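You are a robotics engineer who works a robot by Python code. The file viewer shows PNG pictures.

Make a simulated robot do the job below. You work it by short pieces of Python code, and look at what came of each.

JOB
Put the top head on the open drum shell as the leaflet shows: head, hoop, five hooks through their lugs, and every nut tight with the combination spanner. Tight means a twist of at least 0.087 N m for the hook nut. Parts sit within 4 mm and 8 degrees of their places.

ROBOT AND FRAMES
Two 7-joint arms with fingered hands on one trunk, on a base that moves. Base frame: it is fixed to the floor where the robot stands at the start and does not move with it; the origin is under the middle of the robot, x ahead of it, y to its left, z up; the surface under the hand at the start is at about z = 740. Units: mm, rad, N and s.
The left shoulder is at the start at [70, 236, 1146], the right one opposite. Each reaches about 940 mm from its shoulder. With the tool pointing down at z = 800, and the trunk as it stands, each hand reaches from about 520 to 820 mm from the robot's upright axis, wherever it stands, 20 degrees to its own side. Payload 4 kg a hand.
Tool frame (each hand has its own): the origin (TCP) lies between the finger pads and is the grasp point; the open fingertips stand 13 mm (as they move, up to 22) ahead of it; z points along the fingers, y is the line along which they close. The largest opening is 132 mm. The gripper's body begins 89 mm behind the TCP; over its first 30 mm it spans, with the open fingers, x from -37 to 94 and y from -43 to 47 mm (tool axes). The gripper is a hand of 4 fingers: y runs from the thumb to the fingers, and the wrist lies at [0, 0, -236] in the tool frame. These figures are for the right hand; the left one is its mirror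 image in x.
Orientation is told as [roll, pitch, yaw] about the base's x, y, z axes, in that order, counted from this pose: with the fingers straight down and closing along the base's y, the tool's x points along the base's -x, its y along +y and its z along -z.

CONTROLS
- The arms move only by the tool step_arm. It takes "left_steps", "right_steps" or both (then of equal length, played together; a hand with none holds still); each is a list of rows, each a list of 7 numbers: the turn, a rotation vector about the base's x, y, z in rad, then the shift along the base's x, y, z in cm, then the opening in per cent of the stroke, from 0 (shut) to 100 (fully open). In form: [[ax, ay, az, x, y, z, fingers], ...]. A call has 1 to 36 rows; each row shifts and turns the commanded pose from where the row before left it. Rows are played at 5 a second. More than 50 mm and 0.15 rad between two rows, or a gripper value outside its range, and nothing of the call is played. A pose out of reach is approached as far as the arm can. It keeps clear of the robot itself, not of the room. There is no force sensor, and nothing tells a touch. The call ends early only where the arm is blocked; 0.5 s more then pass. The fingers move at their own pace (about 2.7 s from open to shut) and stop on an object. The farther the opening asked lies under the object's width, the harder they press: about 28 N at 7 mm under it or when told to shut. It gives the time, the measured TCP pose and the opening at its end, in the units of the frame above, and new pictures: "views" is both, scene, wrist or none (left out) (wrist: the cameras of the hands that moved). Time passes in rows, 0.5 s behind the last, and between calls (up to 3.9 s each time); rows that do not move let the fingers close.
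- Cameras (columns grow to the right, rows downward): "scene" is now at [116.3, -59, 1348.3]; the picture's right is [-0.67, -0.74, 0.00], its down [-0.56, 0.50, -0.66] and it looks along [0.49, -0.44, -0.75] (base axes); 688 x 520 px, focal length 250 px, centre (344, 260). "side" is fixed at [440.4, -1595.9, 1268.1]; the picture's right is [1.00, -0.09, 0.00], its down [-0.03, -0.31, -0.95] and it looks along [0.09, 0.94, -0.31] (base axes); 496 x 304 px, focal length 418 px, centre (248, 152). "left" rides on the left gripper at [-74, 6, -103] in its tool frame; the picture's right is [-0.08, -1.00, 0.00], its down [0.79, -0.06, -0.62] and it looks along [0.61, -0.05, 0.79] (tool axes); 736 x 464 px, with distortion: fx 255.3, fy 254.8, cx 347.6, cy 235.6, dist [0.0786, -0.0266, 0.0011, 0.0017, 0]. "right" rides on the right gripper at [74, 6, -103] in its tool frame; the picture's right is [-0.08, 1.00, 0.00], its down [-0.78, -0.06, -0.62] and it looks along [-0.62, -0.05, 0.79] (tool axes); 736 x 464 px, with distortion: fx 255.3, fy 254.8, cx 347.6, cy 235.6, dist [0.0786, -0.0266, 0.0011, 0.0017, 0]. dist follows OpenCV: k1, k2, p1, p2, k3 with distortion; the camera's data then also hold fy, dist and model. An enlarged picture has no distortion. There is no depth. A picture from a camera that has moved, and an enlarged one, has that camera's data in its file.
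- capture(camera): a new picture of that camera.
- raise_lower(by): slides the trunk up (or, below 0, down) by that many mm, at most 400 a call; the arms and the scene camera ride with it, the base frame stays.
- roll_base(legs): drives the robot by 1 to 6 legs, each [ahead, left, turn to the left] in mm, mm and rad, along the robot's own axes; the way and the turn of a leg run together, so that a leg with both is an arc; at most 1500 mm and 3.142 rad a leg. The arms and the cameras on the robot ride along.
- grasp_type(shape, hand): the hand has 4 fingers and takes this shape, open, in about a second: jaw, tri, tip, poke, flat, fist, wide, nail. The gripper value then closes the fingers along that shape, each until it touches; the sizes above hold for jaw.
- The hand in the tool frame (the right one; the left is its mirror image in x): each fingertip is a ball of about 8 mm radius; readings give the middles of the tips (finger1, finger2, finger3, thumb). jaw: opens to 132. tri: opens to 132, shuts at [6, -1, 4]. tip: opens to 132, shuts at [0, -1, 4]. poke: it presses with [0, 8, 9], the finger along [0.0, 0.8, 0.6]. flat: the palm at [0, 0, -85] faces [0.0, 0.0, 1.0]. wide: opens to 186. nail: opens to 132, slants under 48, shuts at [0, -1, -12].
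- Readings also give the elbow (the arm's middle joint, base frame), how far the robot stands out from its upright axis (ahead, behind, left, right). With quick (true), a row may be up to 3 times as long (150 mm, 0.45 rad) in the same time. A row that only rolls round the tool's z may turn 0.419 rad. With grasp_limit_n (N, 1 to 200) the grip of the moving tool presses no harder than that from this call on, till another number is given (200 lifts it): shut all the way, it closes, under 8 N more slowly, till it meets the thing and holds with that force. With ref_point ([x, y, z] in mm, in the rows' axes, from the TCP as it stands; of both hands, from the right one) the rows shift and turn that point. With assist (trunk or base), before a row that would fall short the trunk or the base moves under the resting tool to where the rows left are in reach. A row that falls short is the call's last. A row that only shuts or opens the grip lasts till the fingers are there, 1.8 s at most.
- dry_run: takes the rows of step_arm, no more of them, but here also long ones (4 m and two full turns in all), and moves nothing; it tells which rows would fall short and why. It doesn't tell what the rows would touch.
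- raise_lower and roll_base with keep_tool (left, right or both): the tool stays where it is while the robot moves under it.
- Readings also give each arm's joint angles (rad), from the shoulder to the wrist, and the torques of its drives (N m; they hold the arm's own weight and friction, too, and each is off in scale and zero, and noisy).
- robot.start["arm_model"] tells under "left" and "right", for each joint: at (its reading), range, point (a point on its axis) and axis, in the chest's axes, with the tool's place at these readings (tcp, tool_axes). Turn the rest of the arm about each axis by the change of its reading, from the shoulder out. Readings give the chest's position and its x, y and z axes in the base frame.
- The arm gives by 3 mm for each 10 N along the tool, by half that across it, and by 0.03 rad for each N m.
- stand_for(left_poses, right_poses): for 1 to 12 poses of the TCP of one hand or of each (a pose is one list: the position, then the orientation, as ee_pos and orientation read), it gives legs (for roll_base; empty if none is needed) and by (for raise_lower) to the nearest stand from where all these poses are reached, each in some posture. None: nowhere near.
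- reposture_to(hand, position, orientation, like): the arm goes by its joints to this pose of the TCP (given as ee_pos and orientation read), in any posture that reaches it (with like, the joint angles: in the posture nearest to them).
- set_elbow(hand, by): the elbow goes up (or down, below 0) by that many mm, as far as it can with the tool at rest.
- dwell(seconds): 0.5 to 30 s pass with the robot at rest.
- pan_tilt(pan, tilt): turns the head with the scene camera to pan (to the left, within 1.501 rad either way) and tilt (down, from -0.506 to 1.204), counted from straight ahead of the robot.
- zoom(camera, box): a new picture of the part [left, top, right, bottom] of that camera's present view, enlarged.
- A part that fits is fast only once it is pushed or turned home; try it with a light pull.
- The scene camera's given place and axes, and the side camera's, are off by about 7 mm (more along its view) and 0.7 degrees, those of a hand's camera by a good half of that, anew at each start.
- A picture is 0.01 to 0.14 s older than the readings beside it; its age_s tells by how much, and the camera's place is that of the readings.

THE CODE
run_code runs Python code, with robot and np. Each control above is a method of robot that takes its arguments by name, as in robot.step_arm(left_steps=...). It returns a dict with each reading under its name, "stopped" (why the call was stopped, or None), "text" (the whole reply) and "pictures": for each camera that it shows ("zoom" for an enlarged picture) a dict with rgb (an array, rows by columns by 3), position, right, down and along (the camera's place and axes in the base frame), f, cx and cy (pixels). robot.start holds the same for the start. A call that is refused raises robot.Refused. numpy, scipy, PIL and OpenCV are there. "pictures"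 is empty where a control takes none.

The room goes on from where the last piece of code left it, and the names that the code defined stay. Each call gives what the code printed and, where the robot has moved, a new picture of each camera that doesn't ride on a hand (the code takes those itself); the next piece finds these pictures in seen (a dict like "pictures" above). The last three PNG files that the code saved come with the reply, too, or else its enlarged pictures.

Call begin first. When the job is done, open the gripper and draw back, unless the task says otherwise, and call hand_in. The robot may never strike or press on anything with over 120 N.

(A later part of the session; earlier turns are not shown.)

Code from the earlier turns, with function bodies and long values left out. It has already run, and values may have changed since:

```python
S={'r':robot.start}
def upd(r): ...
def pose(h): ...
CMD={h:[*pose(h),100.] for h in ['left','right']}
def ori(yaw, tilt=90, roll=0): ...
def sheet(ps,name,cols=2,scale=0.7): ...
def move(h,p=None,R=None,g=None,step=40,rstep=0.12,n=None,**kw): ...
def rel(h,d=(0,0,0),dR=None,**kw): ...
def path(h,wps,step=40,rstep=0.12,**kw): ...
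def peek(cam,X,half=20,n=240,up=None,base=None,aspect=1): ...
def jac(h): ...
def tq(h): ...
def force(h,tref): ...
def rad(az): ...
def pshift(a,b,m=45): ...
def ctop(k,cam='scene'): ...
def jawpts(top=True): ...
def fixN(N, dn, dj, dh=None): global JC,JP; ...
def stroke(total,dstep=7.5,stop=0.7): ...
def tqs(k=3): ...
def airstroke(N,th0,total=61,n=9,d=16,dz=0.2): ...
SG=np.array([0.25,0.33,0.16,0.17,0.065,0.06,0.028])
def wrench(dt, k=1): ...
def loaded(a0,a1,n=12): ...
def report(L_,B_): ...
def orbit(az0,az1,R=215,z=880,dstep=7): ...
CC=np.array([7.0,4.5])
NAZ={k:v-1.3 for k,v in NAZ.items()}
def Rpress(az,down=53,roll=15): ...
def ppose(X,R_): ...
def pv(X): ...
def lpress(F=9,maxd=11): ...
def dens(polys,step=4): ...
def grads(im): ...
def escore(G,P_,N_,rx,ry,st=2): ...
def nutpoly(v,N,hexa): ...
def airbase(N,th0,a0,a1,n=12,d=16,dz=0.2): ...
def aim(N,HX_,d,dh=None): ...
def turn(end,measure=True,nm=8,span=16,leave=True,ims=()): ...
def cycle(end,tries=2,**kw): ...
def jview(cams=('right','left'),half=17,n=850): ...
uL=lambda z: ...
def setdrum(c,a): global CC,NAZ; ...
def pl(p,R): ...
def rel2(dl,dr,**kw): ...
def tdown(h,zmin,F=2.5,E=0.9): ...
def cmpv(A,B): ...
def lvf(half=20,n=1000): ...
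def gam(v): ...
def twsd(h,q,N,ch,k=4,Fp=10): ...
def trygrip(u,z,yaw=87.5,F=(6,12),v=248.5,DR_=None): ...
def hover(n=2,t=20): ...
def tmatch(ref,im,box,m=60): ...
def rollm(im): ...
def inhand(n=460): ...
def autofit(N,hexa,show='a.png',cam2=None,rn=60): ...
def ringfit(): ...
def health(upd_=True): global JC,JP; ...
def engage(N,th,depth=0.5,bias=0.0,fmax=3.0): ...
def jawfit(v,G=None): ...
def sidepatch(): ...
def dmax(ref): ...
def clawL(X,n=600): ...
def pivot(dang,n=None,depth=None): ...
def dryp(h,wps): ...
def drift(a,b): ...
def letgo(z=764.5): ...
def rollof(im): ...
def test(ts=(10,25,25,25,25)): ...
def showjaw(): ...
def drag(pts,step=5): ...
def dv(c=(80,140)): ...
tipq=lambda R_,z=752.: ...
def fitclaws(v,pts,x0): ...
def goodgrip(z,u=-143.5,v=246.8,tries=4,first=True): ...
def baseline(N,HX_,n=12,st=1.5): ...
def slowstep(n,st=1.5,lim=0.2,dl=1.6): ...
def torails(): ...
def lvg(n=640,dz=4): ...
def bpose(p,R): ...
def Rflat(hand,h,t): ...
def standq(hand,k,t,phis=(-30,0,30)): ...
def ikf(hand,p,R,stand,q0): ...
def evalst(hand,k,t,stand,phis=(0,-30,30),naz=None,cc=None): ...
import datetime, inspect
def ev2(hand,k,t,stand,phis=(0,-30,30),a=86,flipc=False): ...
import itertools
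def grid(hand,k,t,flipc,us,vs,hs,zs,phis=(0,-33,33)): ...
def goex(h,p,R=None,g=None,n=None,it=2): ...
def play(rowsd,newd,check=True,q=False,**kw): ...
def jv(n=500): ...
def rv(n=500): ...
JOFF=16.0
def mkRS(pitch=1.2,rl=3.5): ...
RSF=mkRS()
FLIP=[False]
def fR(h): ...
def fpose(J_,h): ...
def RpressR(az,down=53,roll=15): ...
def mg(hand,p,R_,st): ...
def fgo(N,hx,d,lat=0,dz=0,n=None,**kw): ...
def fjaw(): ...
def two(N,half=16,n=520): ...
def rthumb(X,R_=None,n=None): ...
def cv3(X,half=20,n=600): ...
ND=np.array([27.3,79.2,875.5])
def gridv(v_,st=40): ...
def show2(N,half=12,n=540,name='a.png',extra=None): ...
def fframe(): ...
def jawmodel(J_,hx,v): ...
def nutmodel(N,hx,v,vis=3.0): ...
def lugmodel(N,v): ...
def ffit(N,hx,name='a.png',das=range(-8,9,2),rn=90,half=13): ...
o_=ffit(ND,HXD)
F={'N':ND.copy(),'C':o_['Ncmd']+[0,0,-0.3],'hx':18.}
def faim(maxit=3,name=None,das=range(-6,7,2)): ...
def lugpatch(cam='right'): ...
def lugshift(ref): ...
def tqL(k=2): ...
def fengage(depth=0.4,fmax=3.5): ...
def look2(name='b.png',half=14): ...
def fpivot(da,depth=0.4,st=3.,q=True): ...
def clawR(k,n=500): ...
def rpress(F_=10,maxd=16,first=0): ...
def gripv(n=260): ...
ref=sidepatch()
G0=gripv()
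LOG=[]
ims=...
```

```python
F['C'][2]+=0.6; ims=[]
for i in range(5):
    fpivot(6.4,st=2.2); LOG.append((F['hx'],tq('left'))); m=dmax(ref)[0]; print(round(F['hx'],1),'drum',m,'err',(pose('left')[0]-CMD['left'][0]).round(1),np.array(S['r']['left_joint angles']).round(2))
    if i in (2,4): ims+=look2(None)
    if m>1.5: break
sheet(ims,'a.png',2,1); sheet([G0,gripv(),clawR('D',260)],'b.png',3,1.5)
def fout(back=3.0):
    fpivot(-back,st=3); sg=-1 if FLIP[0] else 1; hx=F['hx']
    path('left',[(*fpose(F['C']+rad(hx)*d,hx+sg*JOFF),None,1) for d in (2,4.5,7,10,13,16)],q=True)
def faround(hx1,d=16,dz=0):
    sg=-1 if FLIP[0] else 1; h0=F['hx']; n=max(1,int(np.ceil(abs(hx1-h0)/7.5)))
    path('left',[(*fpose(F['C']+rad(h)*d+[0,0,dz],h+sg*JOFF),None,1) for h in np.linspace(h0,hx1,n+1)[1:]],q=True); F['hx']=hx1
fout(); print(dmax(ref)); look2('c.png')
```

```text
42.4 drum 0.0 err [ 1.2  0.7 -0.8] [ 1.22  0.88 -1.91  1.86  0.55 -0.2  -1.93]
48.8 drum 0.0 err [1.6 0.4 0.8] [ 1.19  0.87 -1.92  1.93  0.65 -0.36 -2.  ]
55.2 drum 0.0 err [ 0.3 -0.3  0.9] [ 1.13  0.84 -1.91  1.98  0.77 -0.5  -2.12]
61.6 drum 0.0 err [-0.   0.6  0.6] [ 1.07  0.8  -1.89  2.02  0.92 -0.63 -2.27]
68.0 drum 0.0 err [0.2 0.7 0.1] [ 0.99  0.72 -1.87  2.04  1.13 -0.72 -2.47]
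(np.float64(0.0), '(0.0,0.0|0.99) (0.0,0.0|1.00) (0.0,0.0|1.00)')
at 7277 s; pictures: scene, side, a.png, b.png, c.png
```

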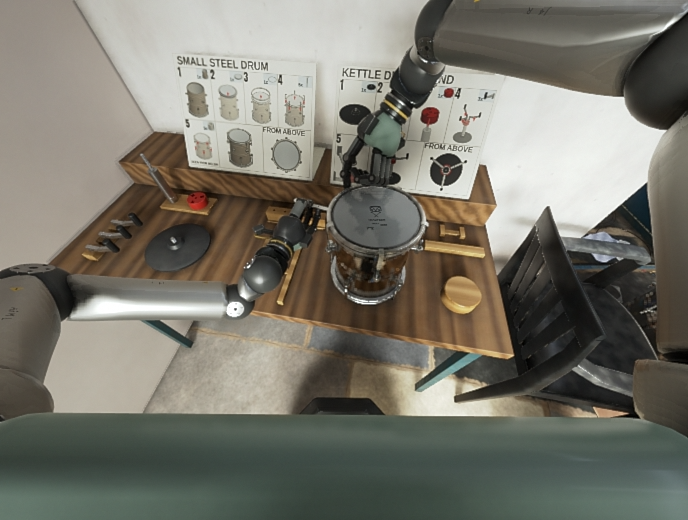

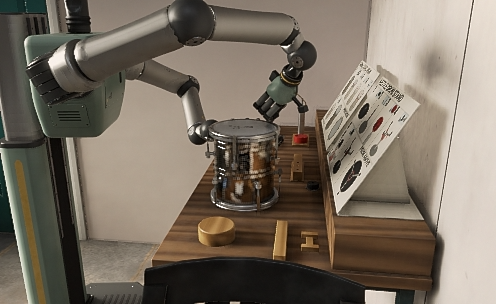

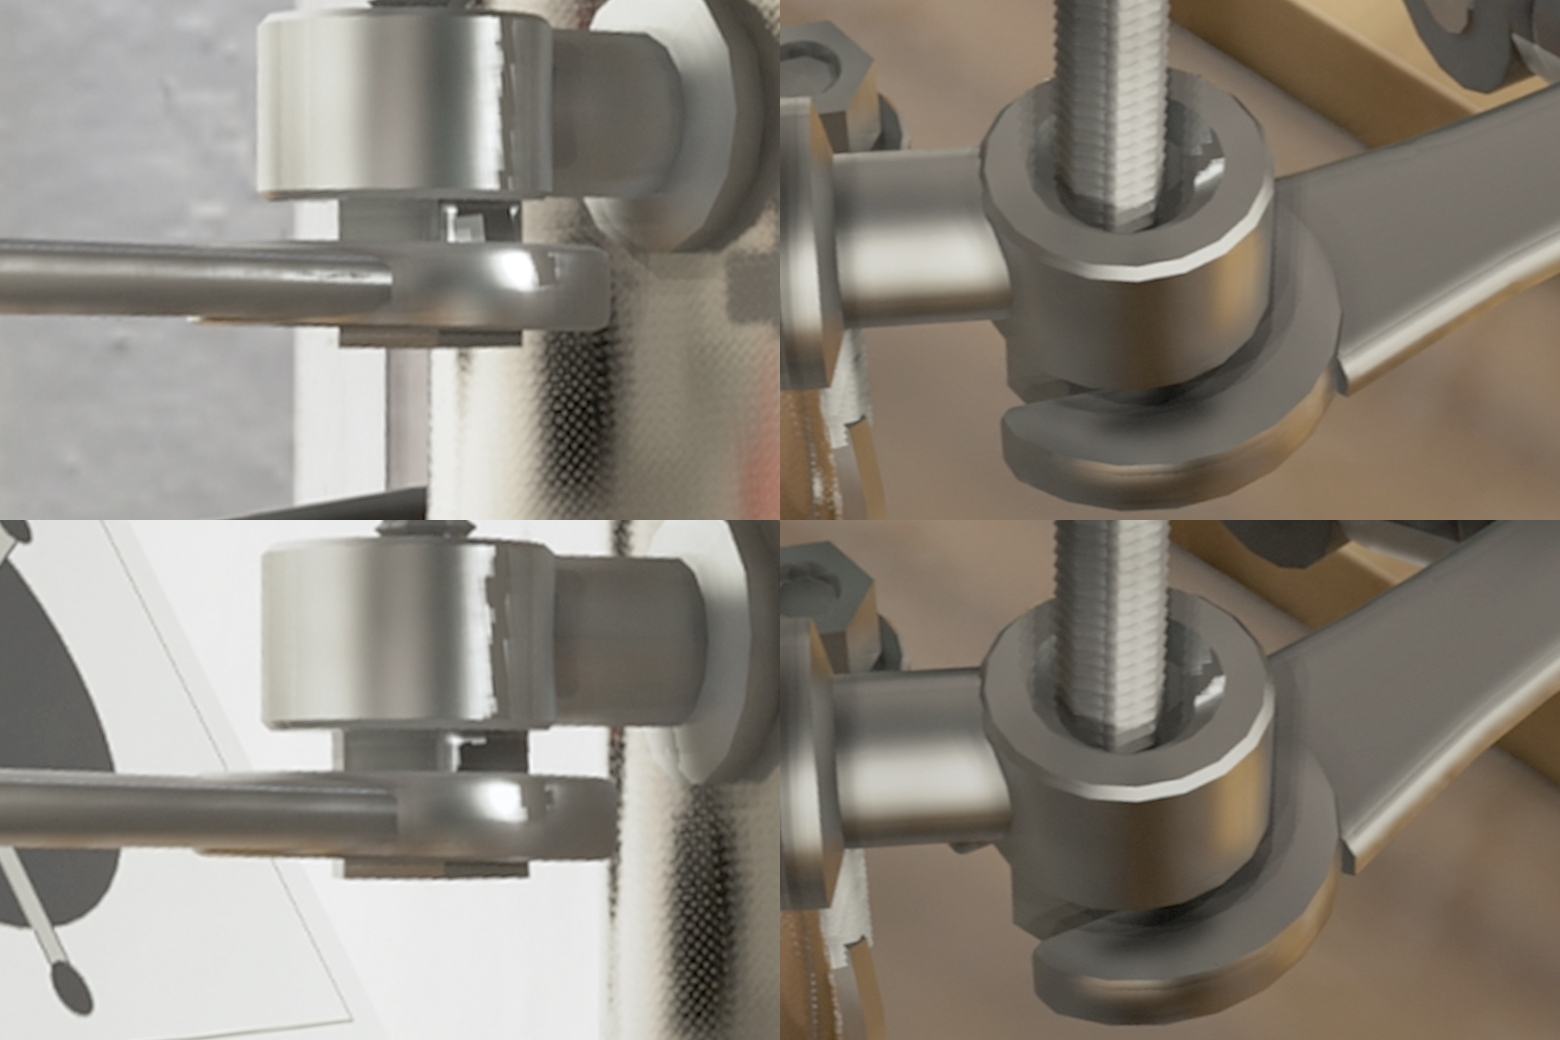

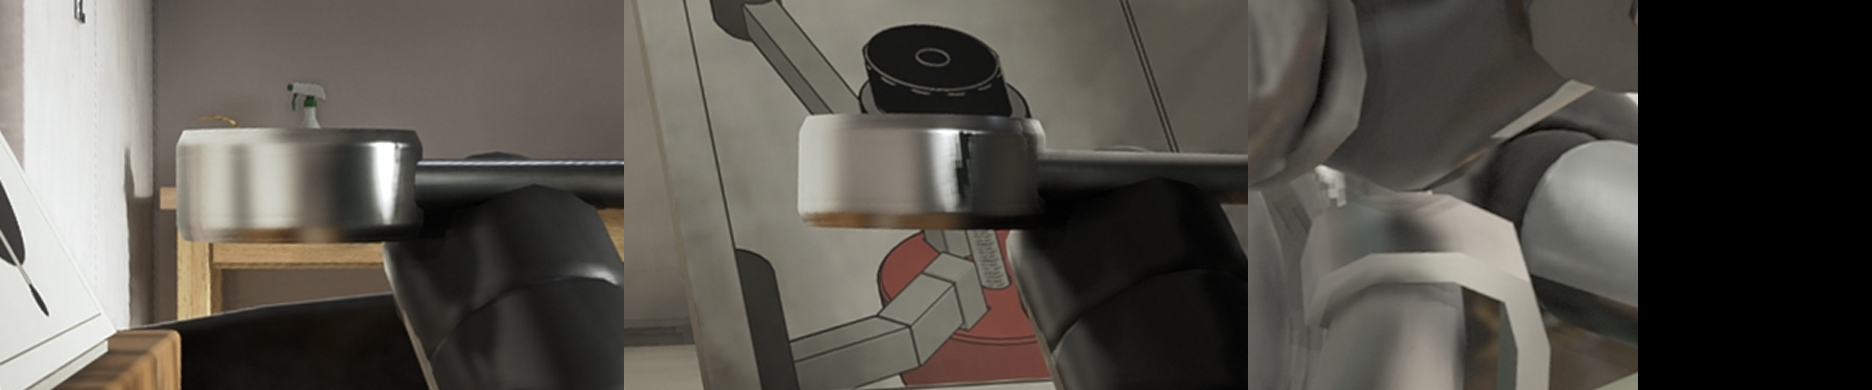

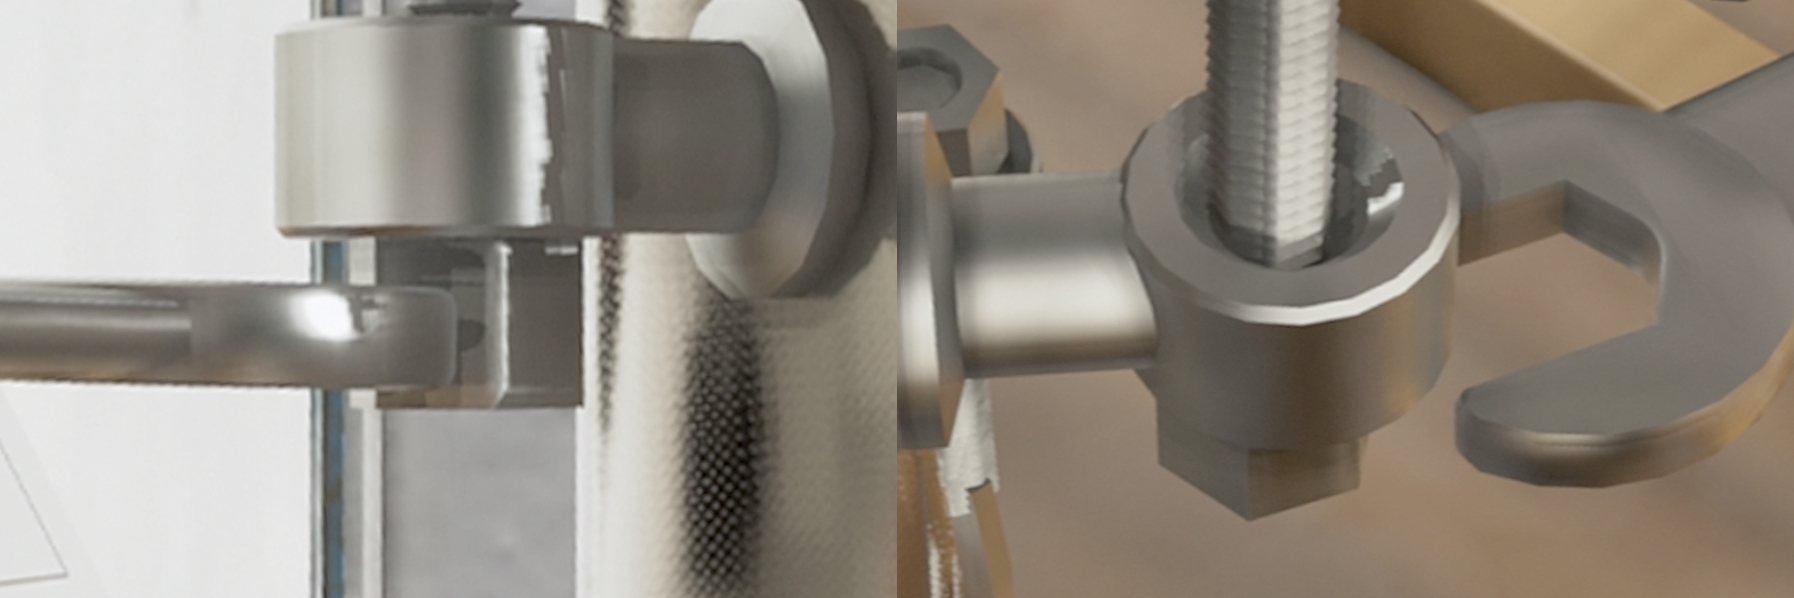

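```python
def lrow():
    J=jac('left'); r_=(fjaw()-pose('left')[0])/1000; Jv=J[:3]+np.cross(J[3:].T,r_).T; return np.c_[Jv.T,J[3:].T]
def fstroke(hx1,nst=10,air=False,watch=True):
    L=[]; d_=(hx1-F['hx'])/nst; ref=sidepatch() if (watch and not air) else None
    for i in range(nst):
        fpivot(d_,st=2.2); L.append((F['hx'],tq('left'),lrow()))
        if ref is not None and i%2==1:
            m=dmax(ref)[0]
            if m>1.5: print('DRUM MOVED',m,'at',F['hx']); break
    return L
def fair(h0,h1,nst=10):
    faround(h0-3); C0=F['C'].copy(); sg=-1 if FLIP[0] else 1
    fgo(C0,h0-3,16,dz=-10,n=2); F['C']=C0+[0,0,-10]; fgo(F['C'],h0-3,0.4,n=3); fpivot(3); L=fstroke(h1,nst,True)
    fgo(F['C'],F['hx'],16,n=3); F['C']=C0; fgo(C0,F['hx'],16,n=2); return L
def ftw(L,B,skip=1):
    hb=np.array([b[0] for b in B]); Tb=np.array([b[1] for b in B]); cf=[np.polyfit(hb-hb.mean(),Tb[:,j],3) for j in range(7)]; o=[]
    for h,t,A in L[skip:]:
        dt=t-np.array([np.polyval(c,h-hb.mean()) for c in cf]); s=SG*1.2; M=np.vstack([A/s[:,None],np.diag([1/10,1/10,1/3,1/0.03,1/0.03,1/2.])])
        w=np.linalg.lstsq(M,np.r_[dt/s,np.zeros(6)],rcond=None)[0]; o.append((h,w[5],np.sqrt(np.linalg.inv(M.T@M)[5,5]),w[:3]@rad(h+90),w[:3]@rad(h),w[2]))
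    o=np.array(o); w_=1/o[:,2]**2; print('twist',o[:,1].round(2),'sd',o[:,2].round(2),'mean %.3f +- %.3f'%((o[:,1]*w_).sum()/w_.sum(),1/np.sqrt(w_.sum())),'Ft',o[:,3].mean().round(1),'Fr',o[:,4].mean().round(1),'Fz',o[:,5].mean().round(1)); return o
print(SG)
BD=fair(3,68)
faround(2.5)
if faim(name='a.png',das=range(-8,9,2)): print(fengage()); look2()
print(F['C'].round(1),F['hx'])
```

```text
[0.25  0.33  0.16  0.17  0.065 0.06  0.028]
R jaw (26, 38) 0.51 nut (-64, 44) 0.90 hex 4 | L nut (-8, -18) 0.76 jaw (0, -37) res [ 0.   0.3  0.9 -0.2] | depth 13.6 lat 0.2 dz -1.4
POOR FIT
[ 24.9  75.7 875.8] 2.5
at 7296 s; pictures: scene, side, a.png
```

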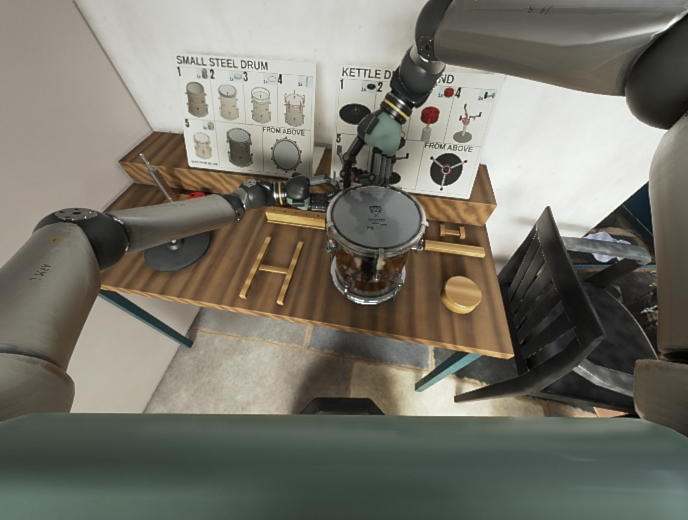

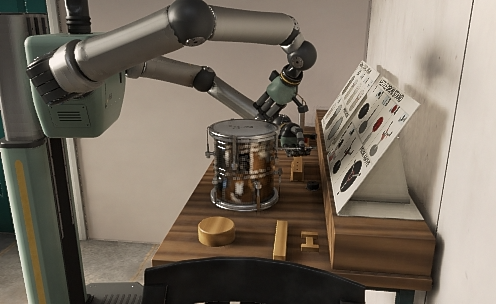

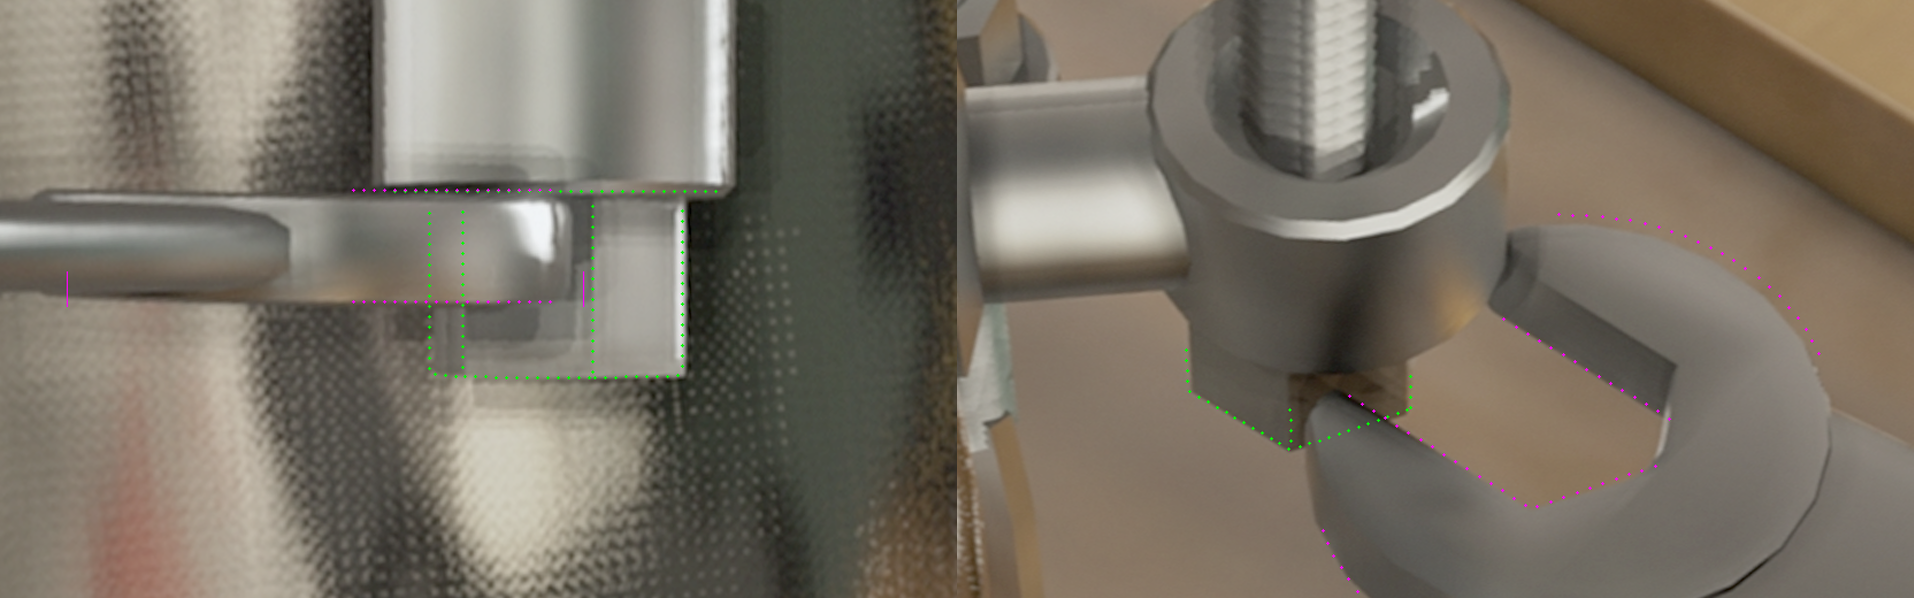

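```python
src=inspect.getsource(ffit).replace("(np.array(dl)-djl)/vl['ppm']]","(np.array(dl)-djl+[10*(-1 if FLIP[0] else 1),0])/vl['ppm']]").replace("max()<0.9","max()<1.2"); FFS=src; exec(src)
F['C']=F['o']['Ncmd']+[0,0,-0.3]; F['hx']=F['o']['hex']
if faim(name='a.png') and fengage():
    ims=look2(None); L2=fstroke(70); ims+=look2(None); o2=ftw(L2,BD); sheet(ims,'b.png',2,1)
    fout(); sheet([G0,gripv(),clawR('D',260)],'c.png',3,1.5)
print(F['C'].round(1), F['hx'])
```

```text
R jaw (4, 8) 0.54 nut (-70, 44) 0.96 hex 4 | L nut (-30, -2) 0.73 jaw (0, -33) res [ 0.   0.1  0.4 -0.1] | depth 12.7 lat -0.5 dz 0.8
half: push 0.1 side 0.5 up -0.0 drum 0.0
in: push 2.0 side 0.9 up -0.3 drum 0.0
twist [ 0.42 -0.53 -0.46 -0.16  0.57  0.46  0.36 -0.38  0.47] sd [0.21 0.2  0.19 0.18 0.17 0.18 0.19 0.22 0.27] mean 0.083 +- 0.065 Ft 0.1 Fr -2.7 Fz -0.6
[ 23.6  75.2 874.6] 66.99999999999999
at 7313 s; pictures: scene, side, a.png, b.png, c.png
```

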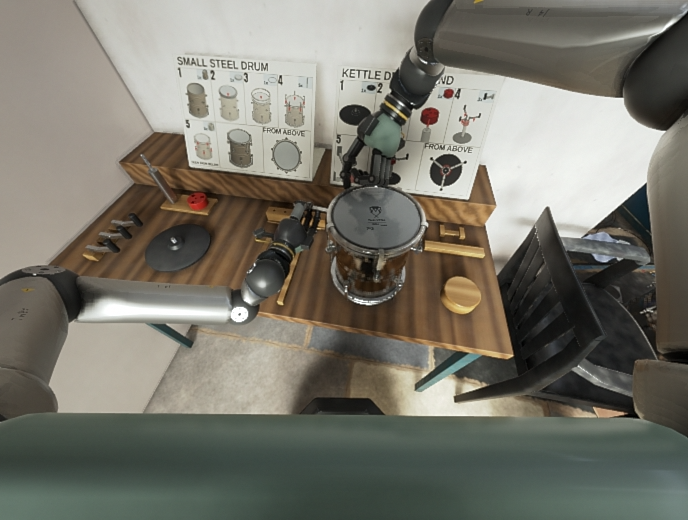

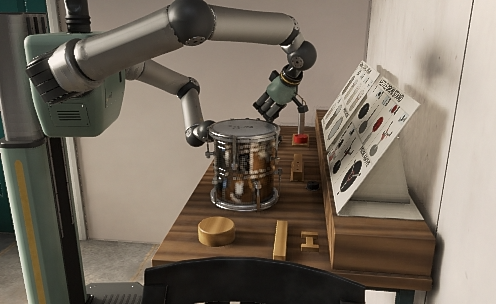

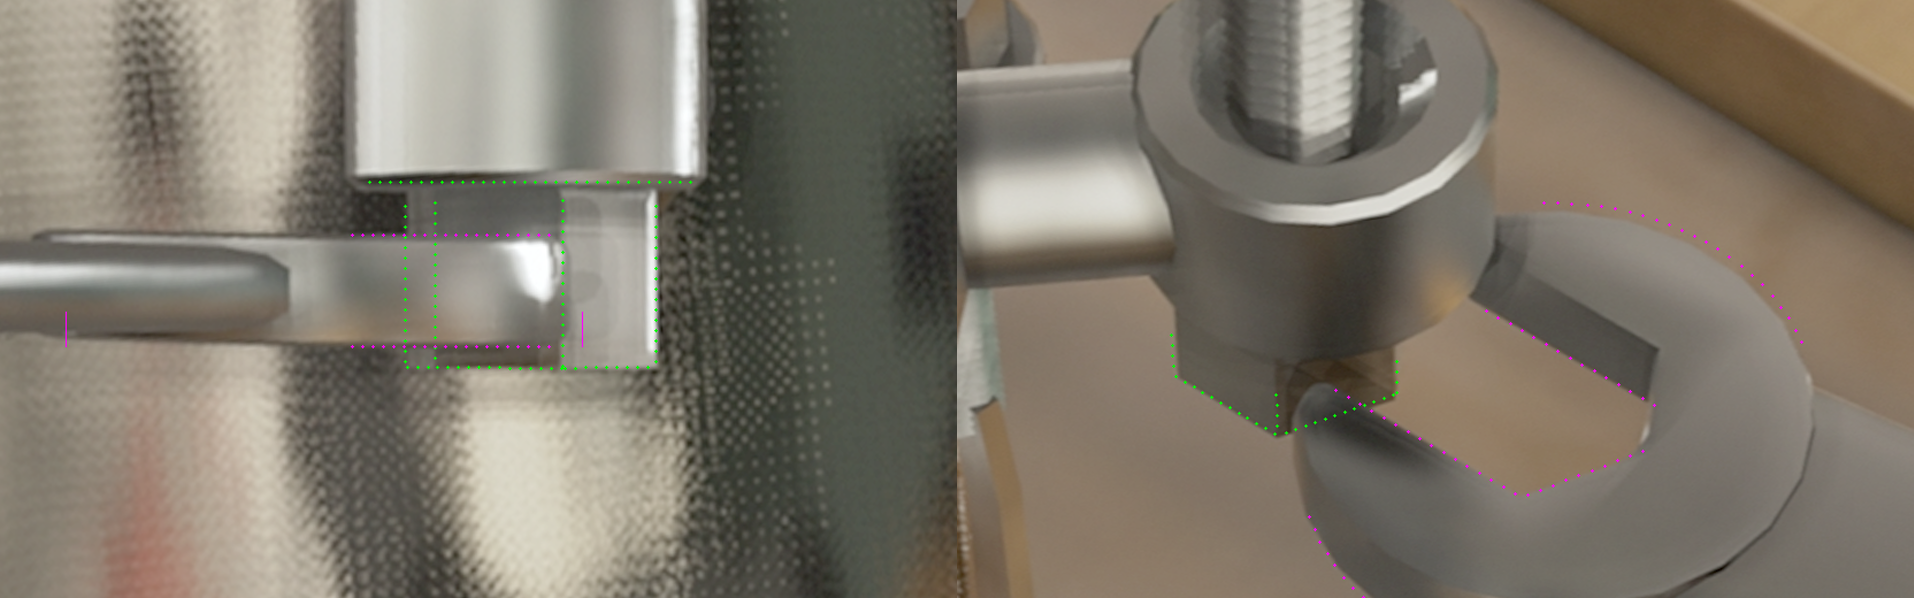

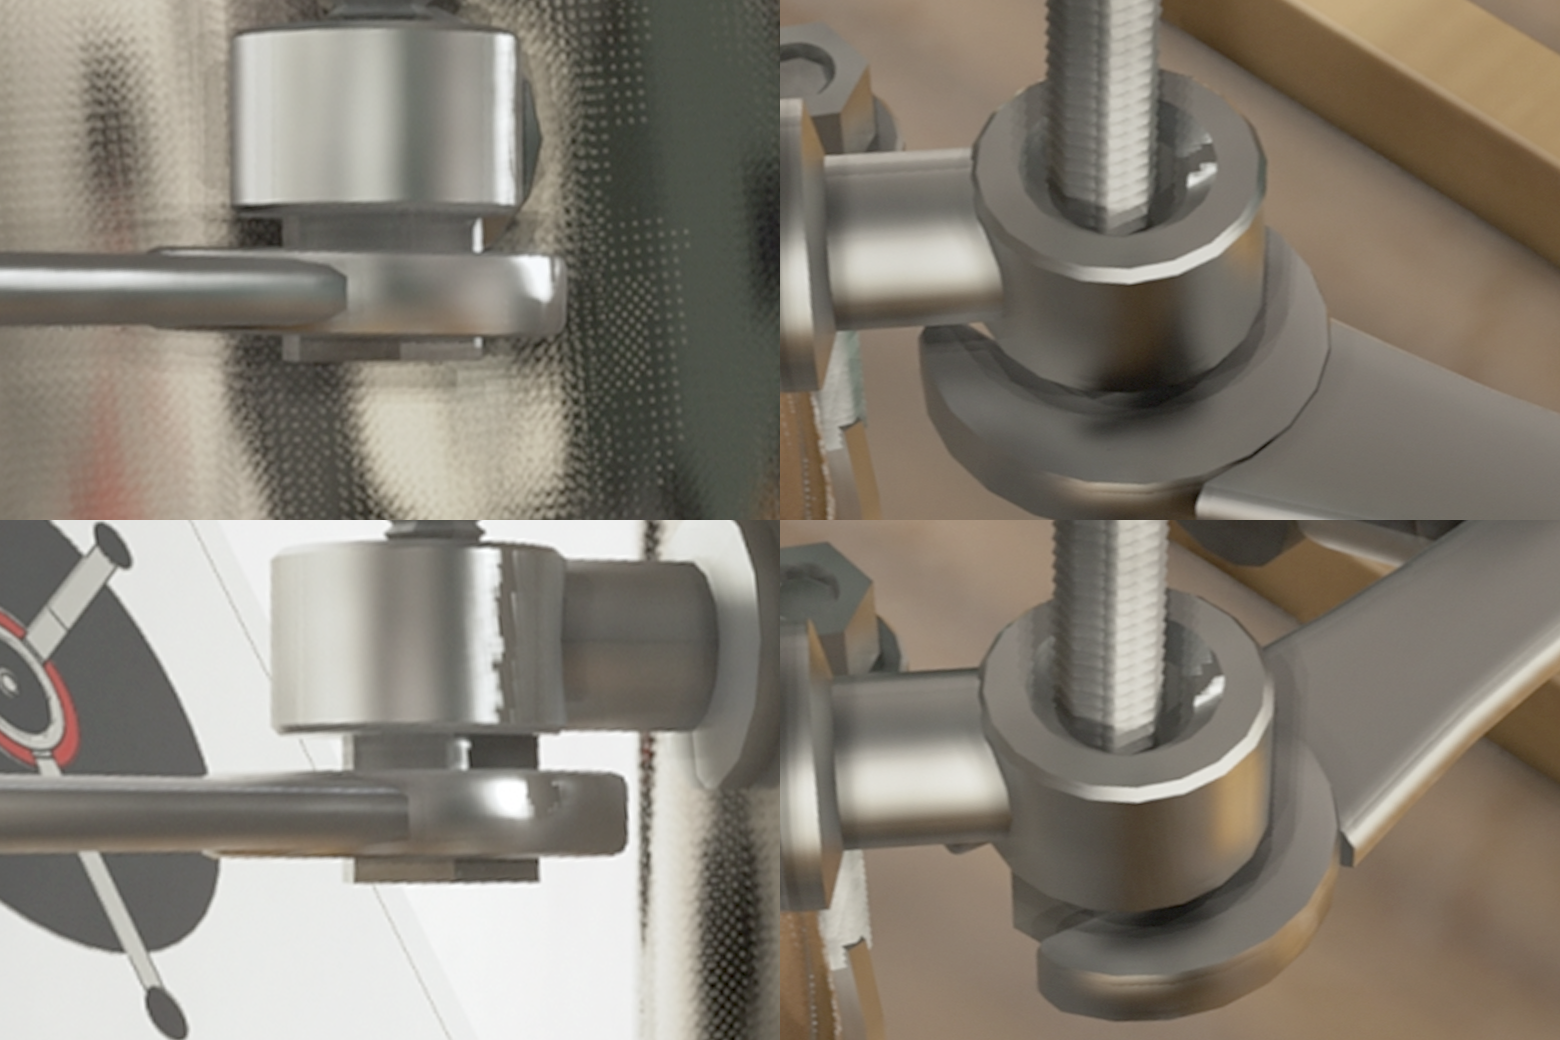

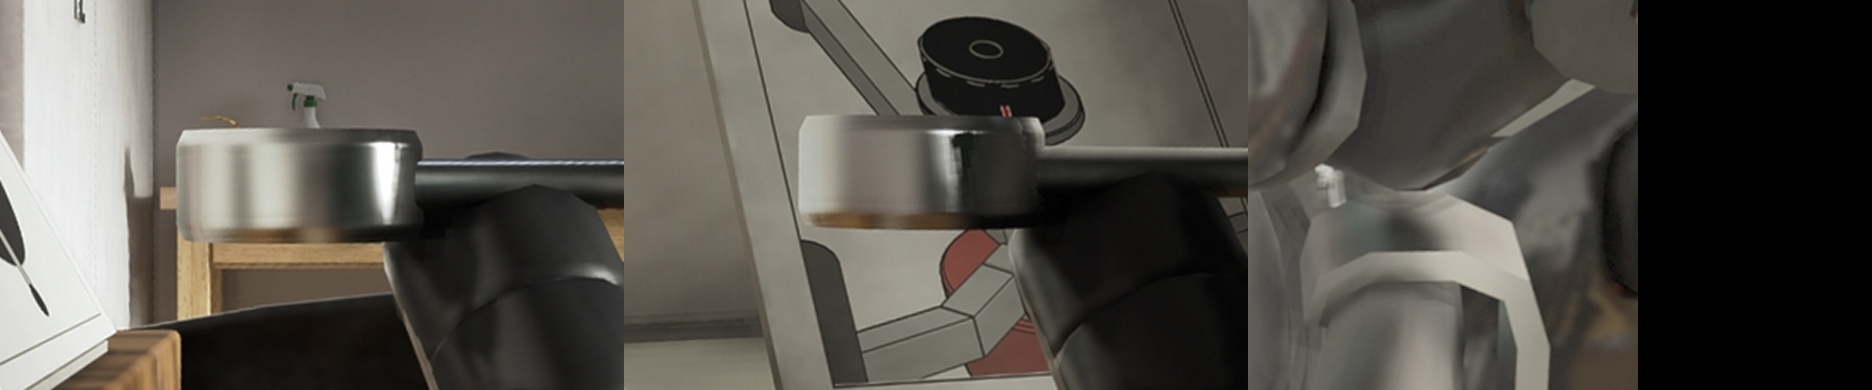

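```python
faround(6.0)
if faim(name='a.png') and fengage():
    h0=F['hx']; L3=fstroke(h0+48,8); ims=look2(None); o3=ftw(L3,BD)
    fout(); o_=ffit(F['N'],F['hx'],None); ims+=o_['ims']; sheet(ims,'b.png',2,1); sheet([G0,gripv(),clawR('D',260)],'c.png',3,1.5)
print(F['C'].round(1), F['hx'])
CE=np.r_[CC,964.4]+rad(NAZ['E'])*99
o=[]
for st in itertools.product((-700,-760,-820),(-420,-340,-260),(20,35,50),(1130,)):
    m1=ev2('left','E',90,st,(0,-30,36))[0]
    if m1>0.1: o.append((float(m1),st,[(a_,mg('right',CE+[0,0,10],RpressR(a_),st)[0]) for a_ in (20,40,200)]))
for x_ in sorted(o,reverse=True): print(x_)
```

```text
R jaw (20, 62) 0.57 nut (-72, 46) 1.30 hex 4 | L nut (-12, -30) 0.72 jaw (0, -20) res [ 0.1  0.3  1.  -0.2] | depth 12.4 lat 1.2 dz 1.8
R jaw (2, 62) 0.62 nut (-72, 46) 1.11 hex 6 | L nut (-4, -12) 0.76 jaw (0, -23) res [ 0.1  0.4  1.2 -0.2] | depth 13.1 lat 0.7 dz 0.5
half: push 0.0 side 0.1 up -0.1 drum 0.0
in: push 1.8 side -0.6 up 0.0 drum 0.0
twist [0.53 0.37 0.13 0.73 0.29 0.22 0.33] sd [0.21 0.2  0.19 0.18 0.17 0.18 0.18] mean 0.367 +- 0.070 Ft 1.1 Fr -1.6 Fz -0.0
R jaw (8, 36) 0.70 nut (-74, 46) 1.16 hex 49 | L nut (30, 2) 0.64 jaw (0, -24) res [ 0.3  0.2  1.3 -0.1] | depth 15.8 lat -0.8 dz -0.8
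[ 22.9  77.  876.2] 51.0
(0.36, (-820, -420, 20, 1130), [(20, -9), (40, -9), (200, -9)])
(0.29, (-760, -420, 35, 1130), [(20, 0.01), (40, 0.08), (200, -9)])
(0.28, (-700, -420, 35, 1130), [(20, 0.1), (40, 0.23), (200, -9)])
(0.27, (-760, -340, 35, 1130), [(20, 0.28), (40, 0.41), (200, -9)])
(0.25, (-760, -420, 20, 1130), [(20, -9), (40, -9), (200, -9)])
(0.24, (-820, -340, 20, 1130), [(20, -9), (40, -9), (200, -9)])
(0.22, (-700, -340, 50, 1130), [(20, 0.21), (40, 0.34), (200, -9)])
(0.19, (-820, -340, 35, 1130), [(20, 0.3), (40, 0.26), (200, -9)])
(0.15, (-760, -260, 35, 1130), [(20, 0.3), (40, 0.42), (200, -9)])
(0.14, (-700, -420, 50, 1130), [(20, 0.22), (40, 0.35), (200, -9)])
(0.13, (-820, -260, 20, 1130), [(20, 0.14), (40, 0.23), (200, -9)])
(0.12, (-700, -340, 35, 1130), [(20, 0.26), (40, 0.4), (200, -9)])
(0.12, (-820, -260, 35, 1130), [(20, 0.32), (40, 0.44), (200, -9)])
(0.11, (-700, -260, 50, 1130), [(20, 0.21), (40, 0.26), (200, -9)])
at 7331 s; pictures: scene, side, a.png, b.png, c.png
```

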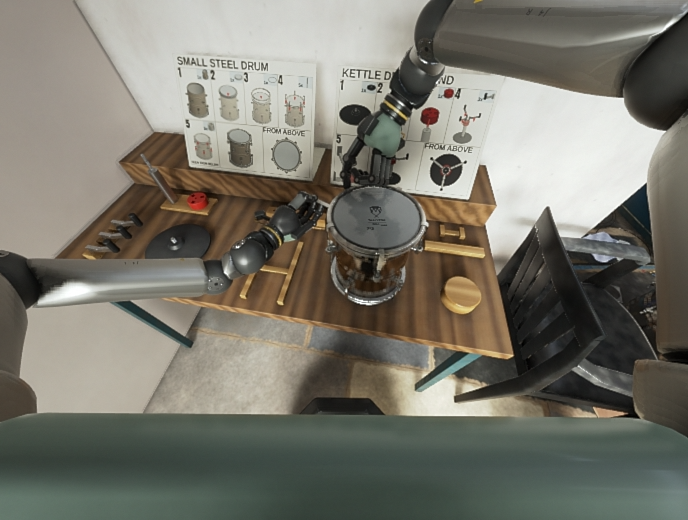

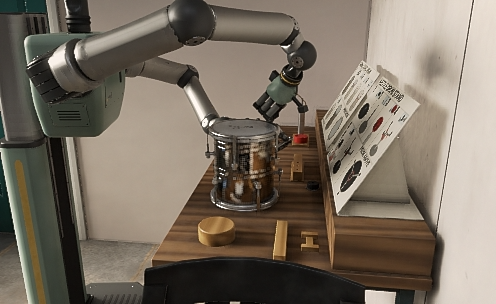

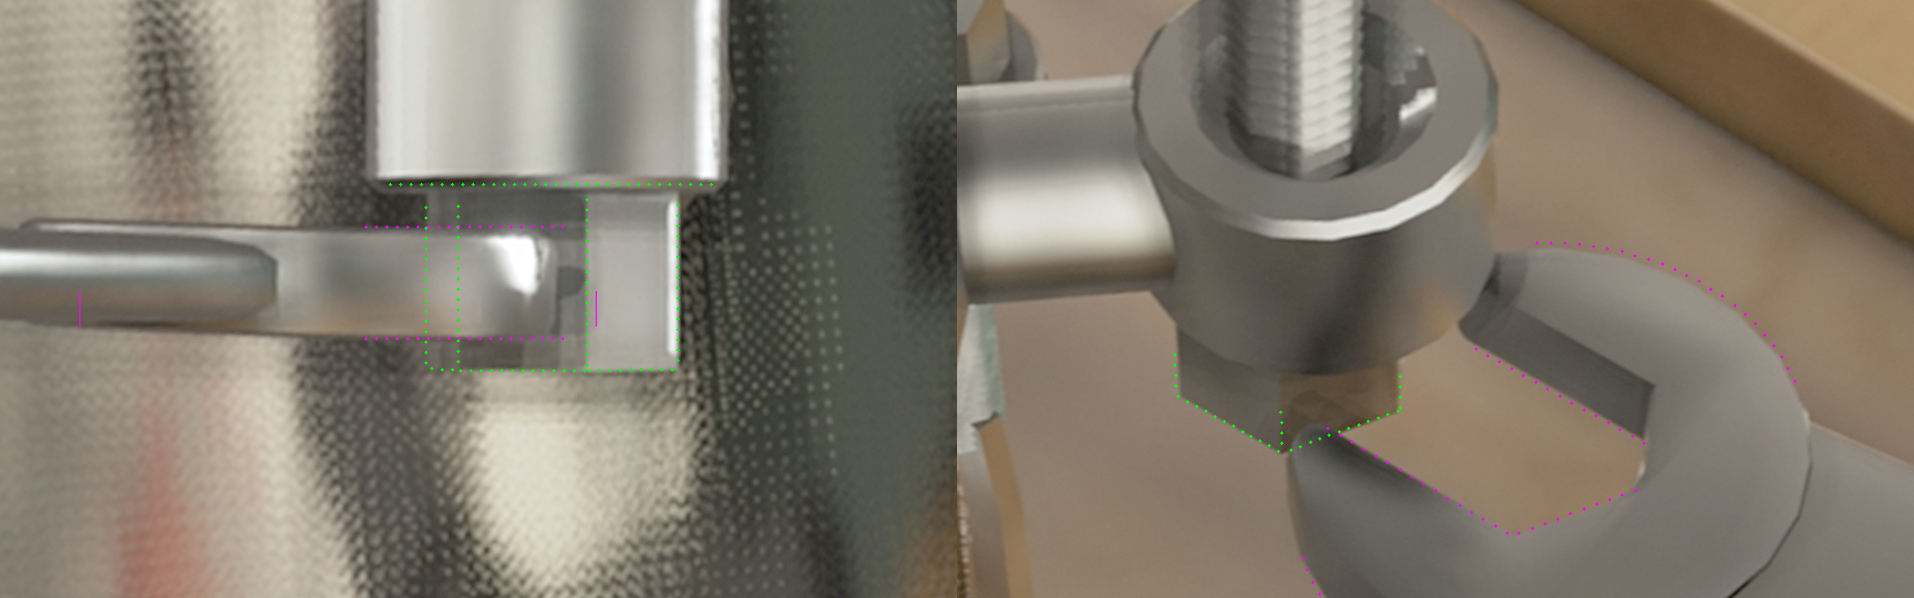

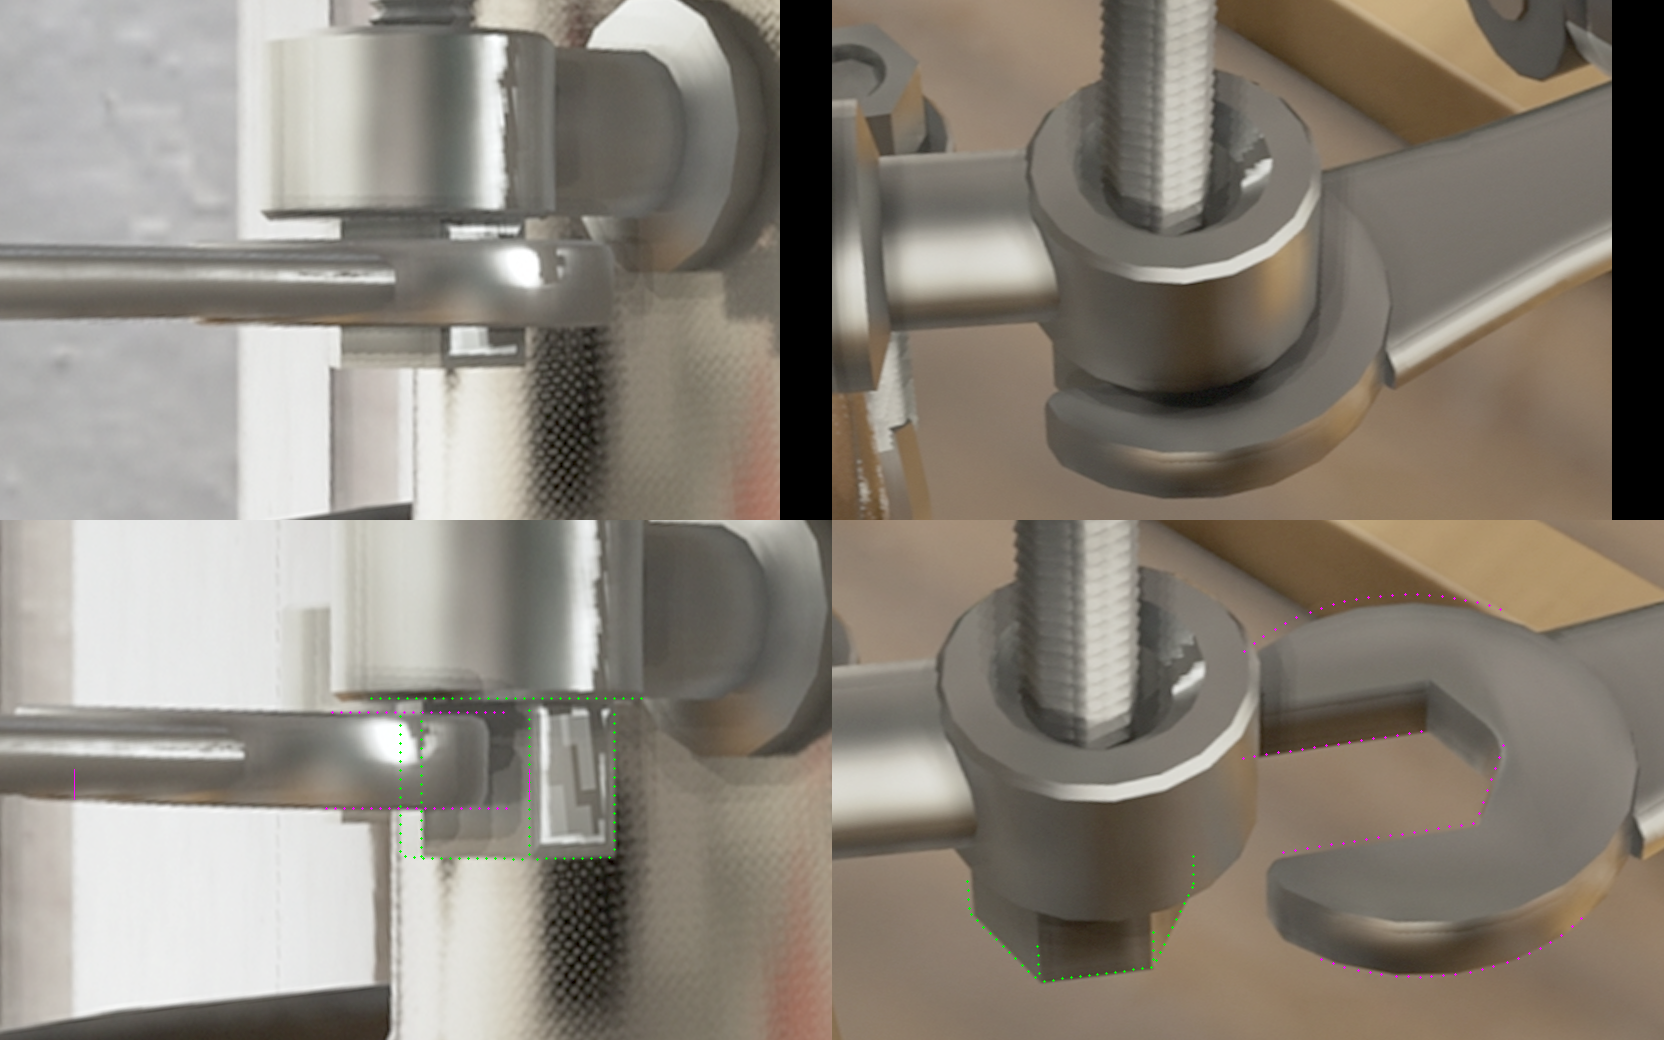

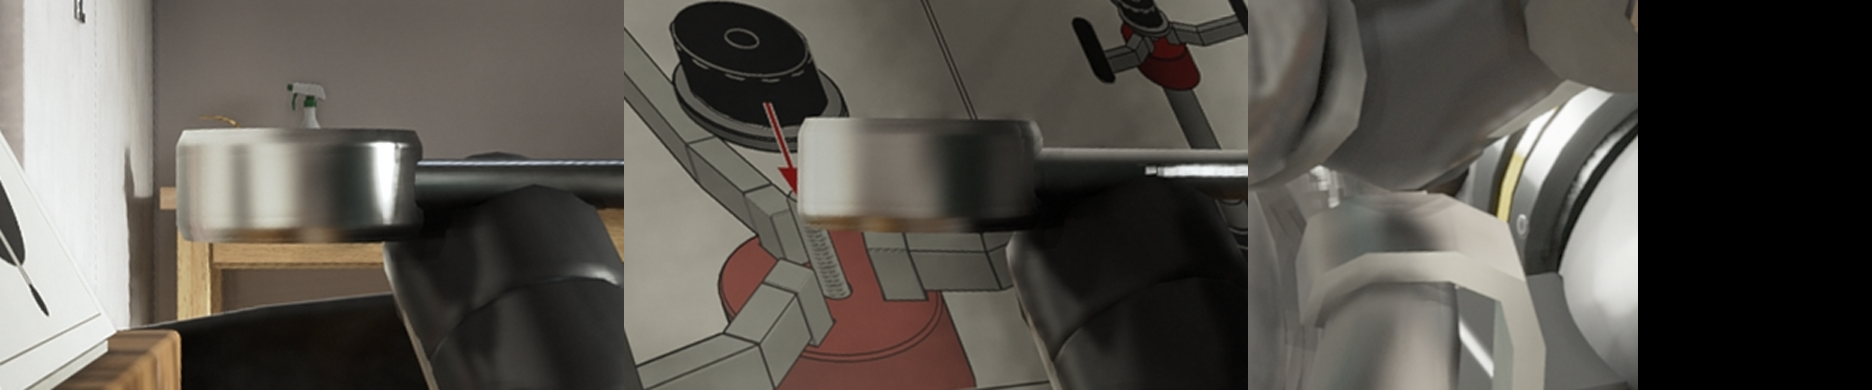

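```python
rel('right',[0,0,12],n=3,q=True); cD=clawR('D',400)
fgo(F['C'],F['hx'],45,n=3); move('left',*fpose([40,175,880],67),q=True)
rel('right',[0,0,40],q=True)
p_,R_=pose('left'); ctd=ctop('D','right')
move('right',p_+rad(67+180)*74+[0,0,125],ori(67+180,90,0)) if False else None
vr=peek('right',p_+R_@[15,0,4],55,640,aspect=2.4); vs=peek('scene',p_+R_@[15,0,4],55,640,aspect=2.4)
sheet([gam(vr),gam(vs)],'a.png',1,1); sheet([cD,ctd[80:480,80:480],ctop('D')[80:480,80:480]],'b.png',3,1.2); print(np.array(S['r']['left_fingertips']))
```

```text
[[-23.2   5.5   5.2]
 [  0.5   5.9   3.9]
 [ 23.2   5.9   3.7]
 [ -0.2  -6.9   3.2]]
at 7335 s; pictures: scene, side, a.png, b.png
```

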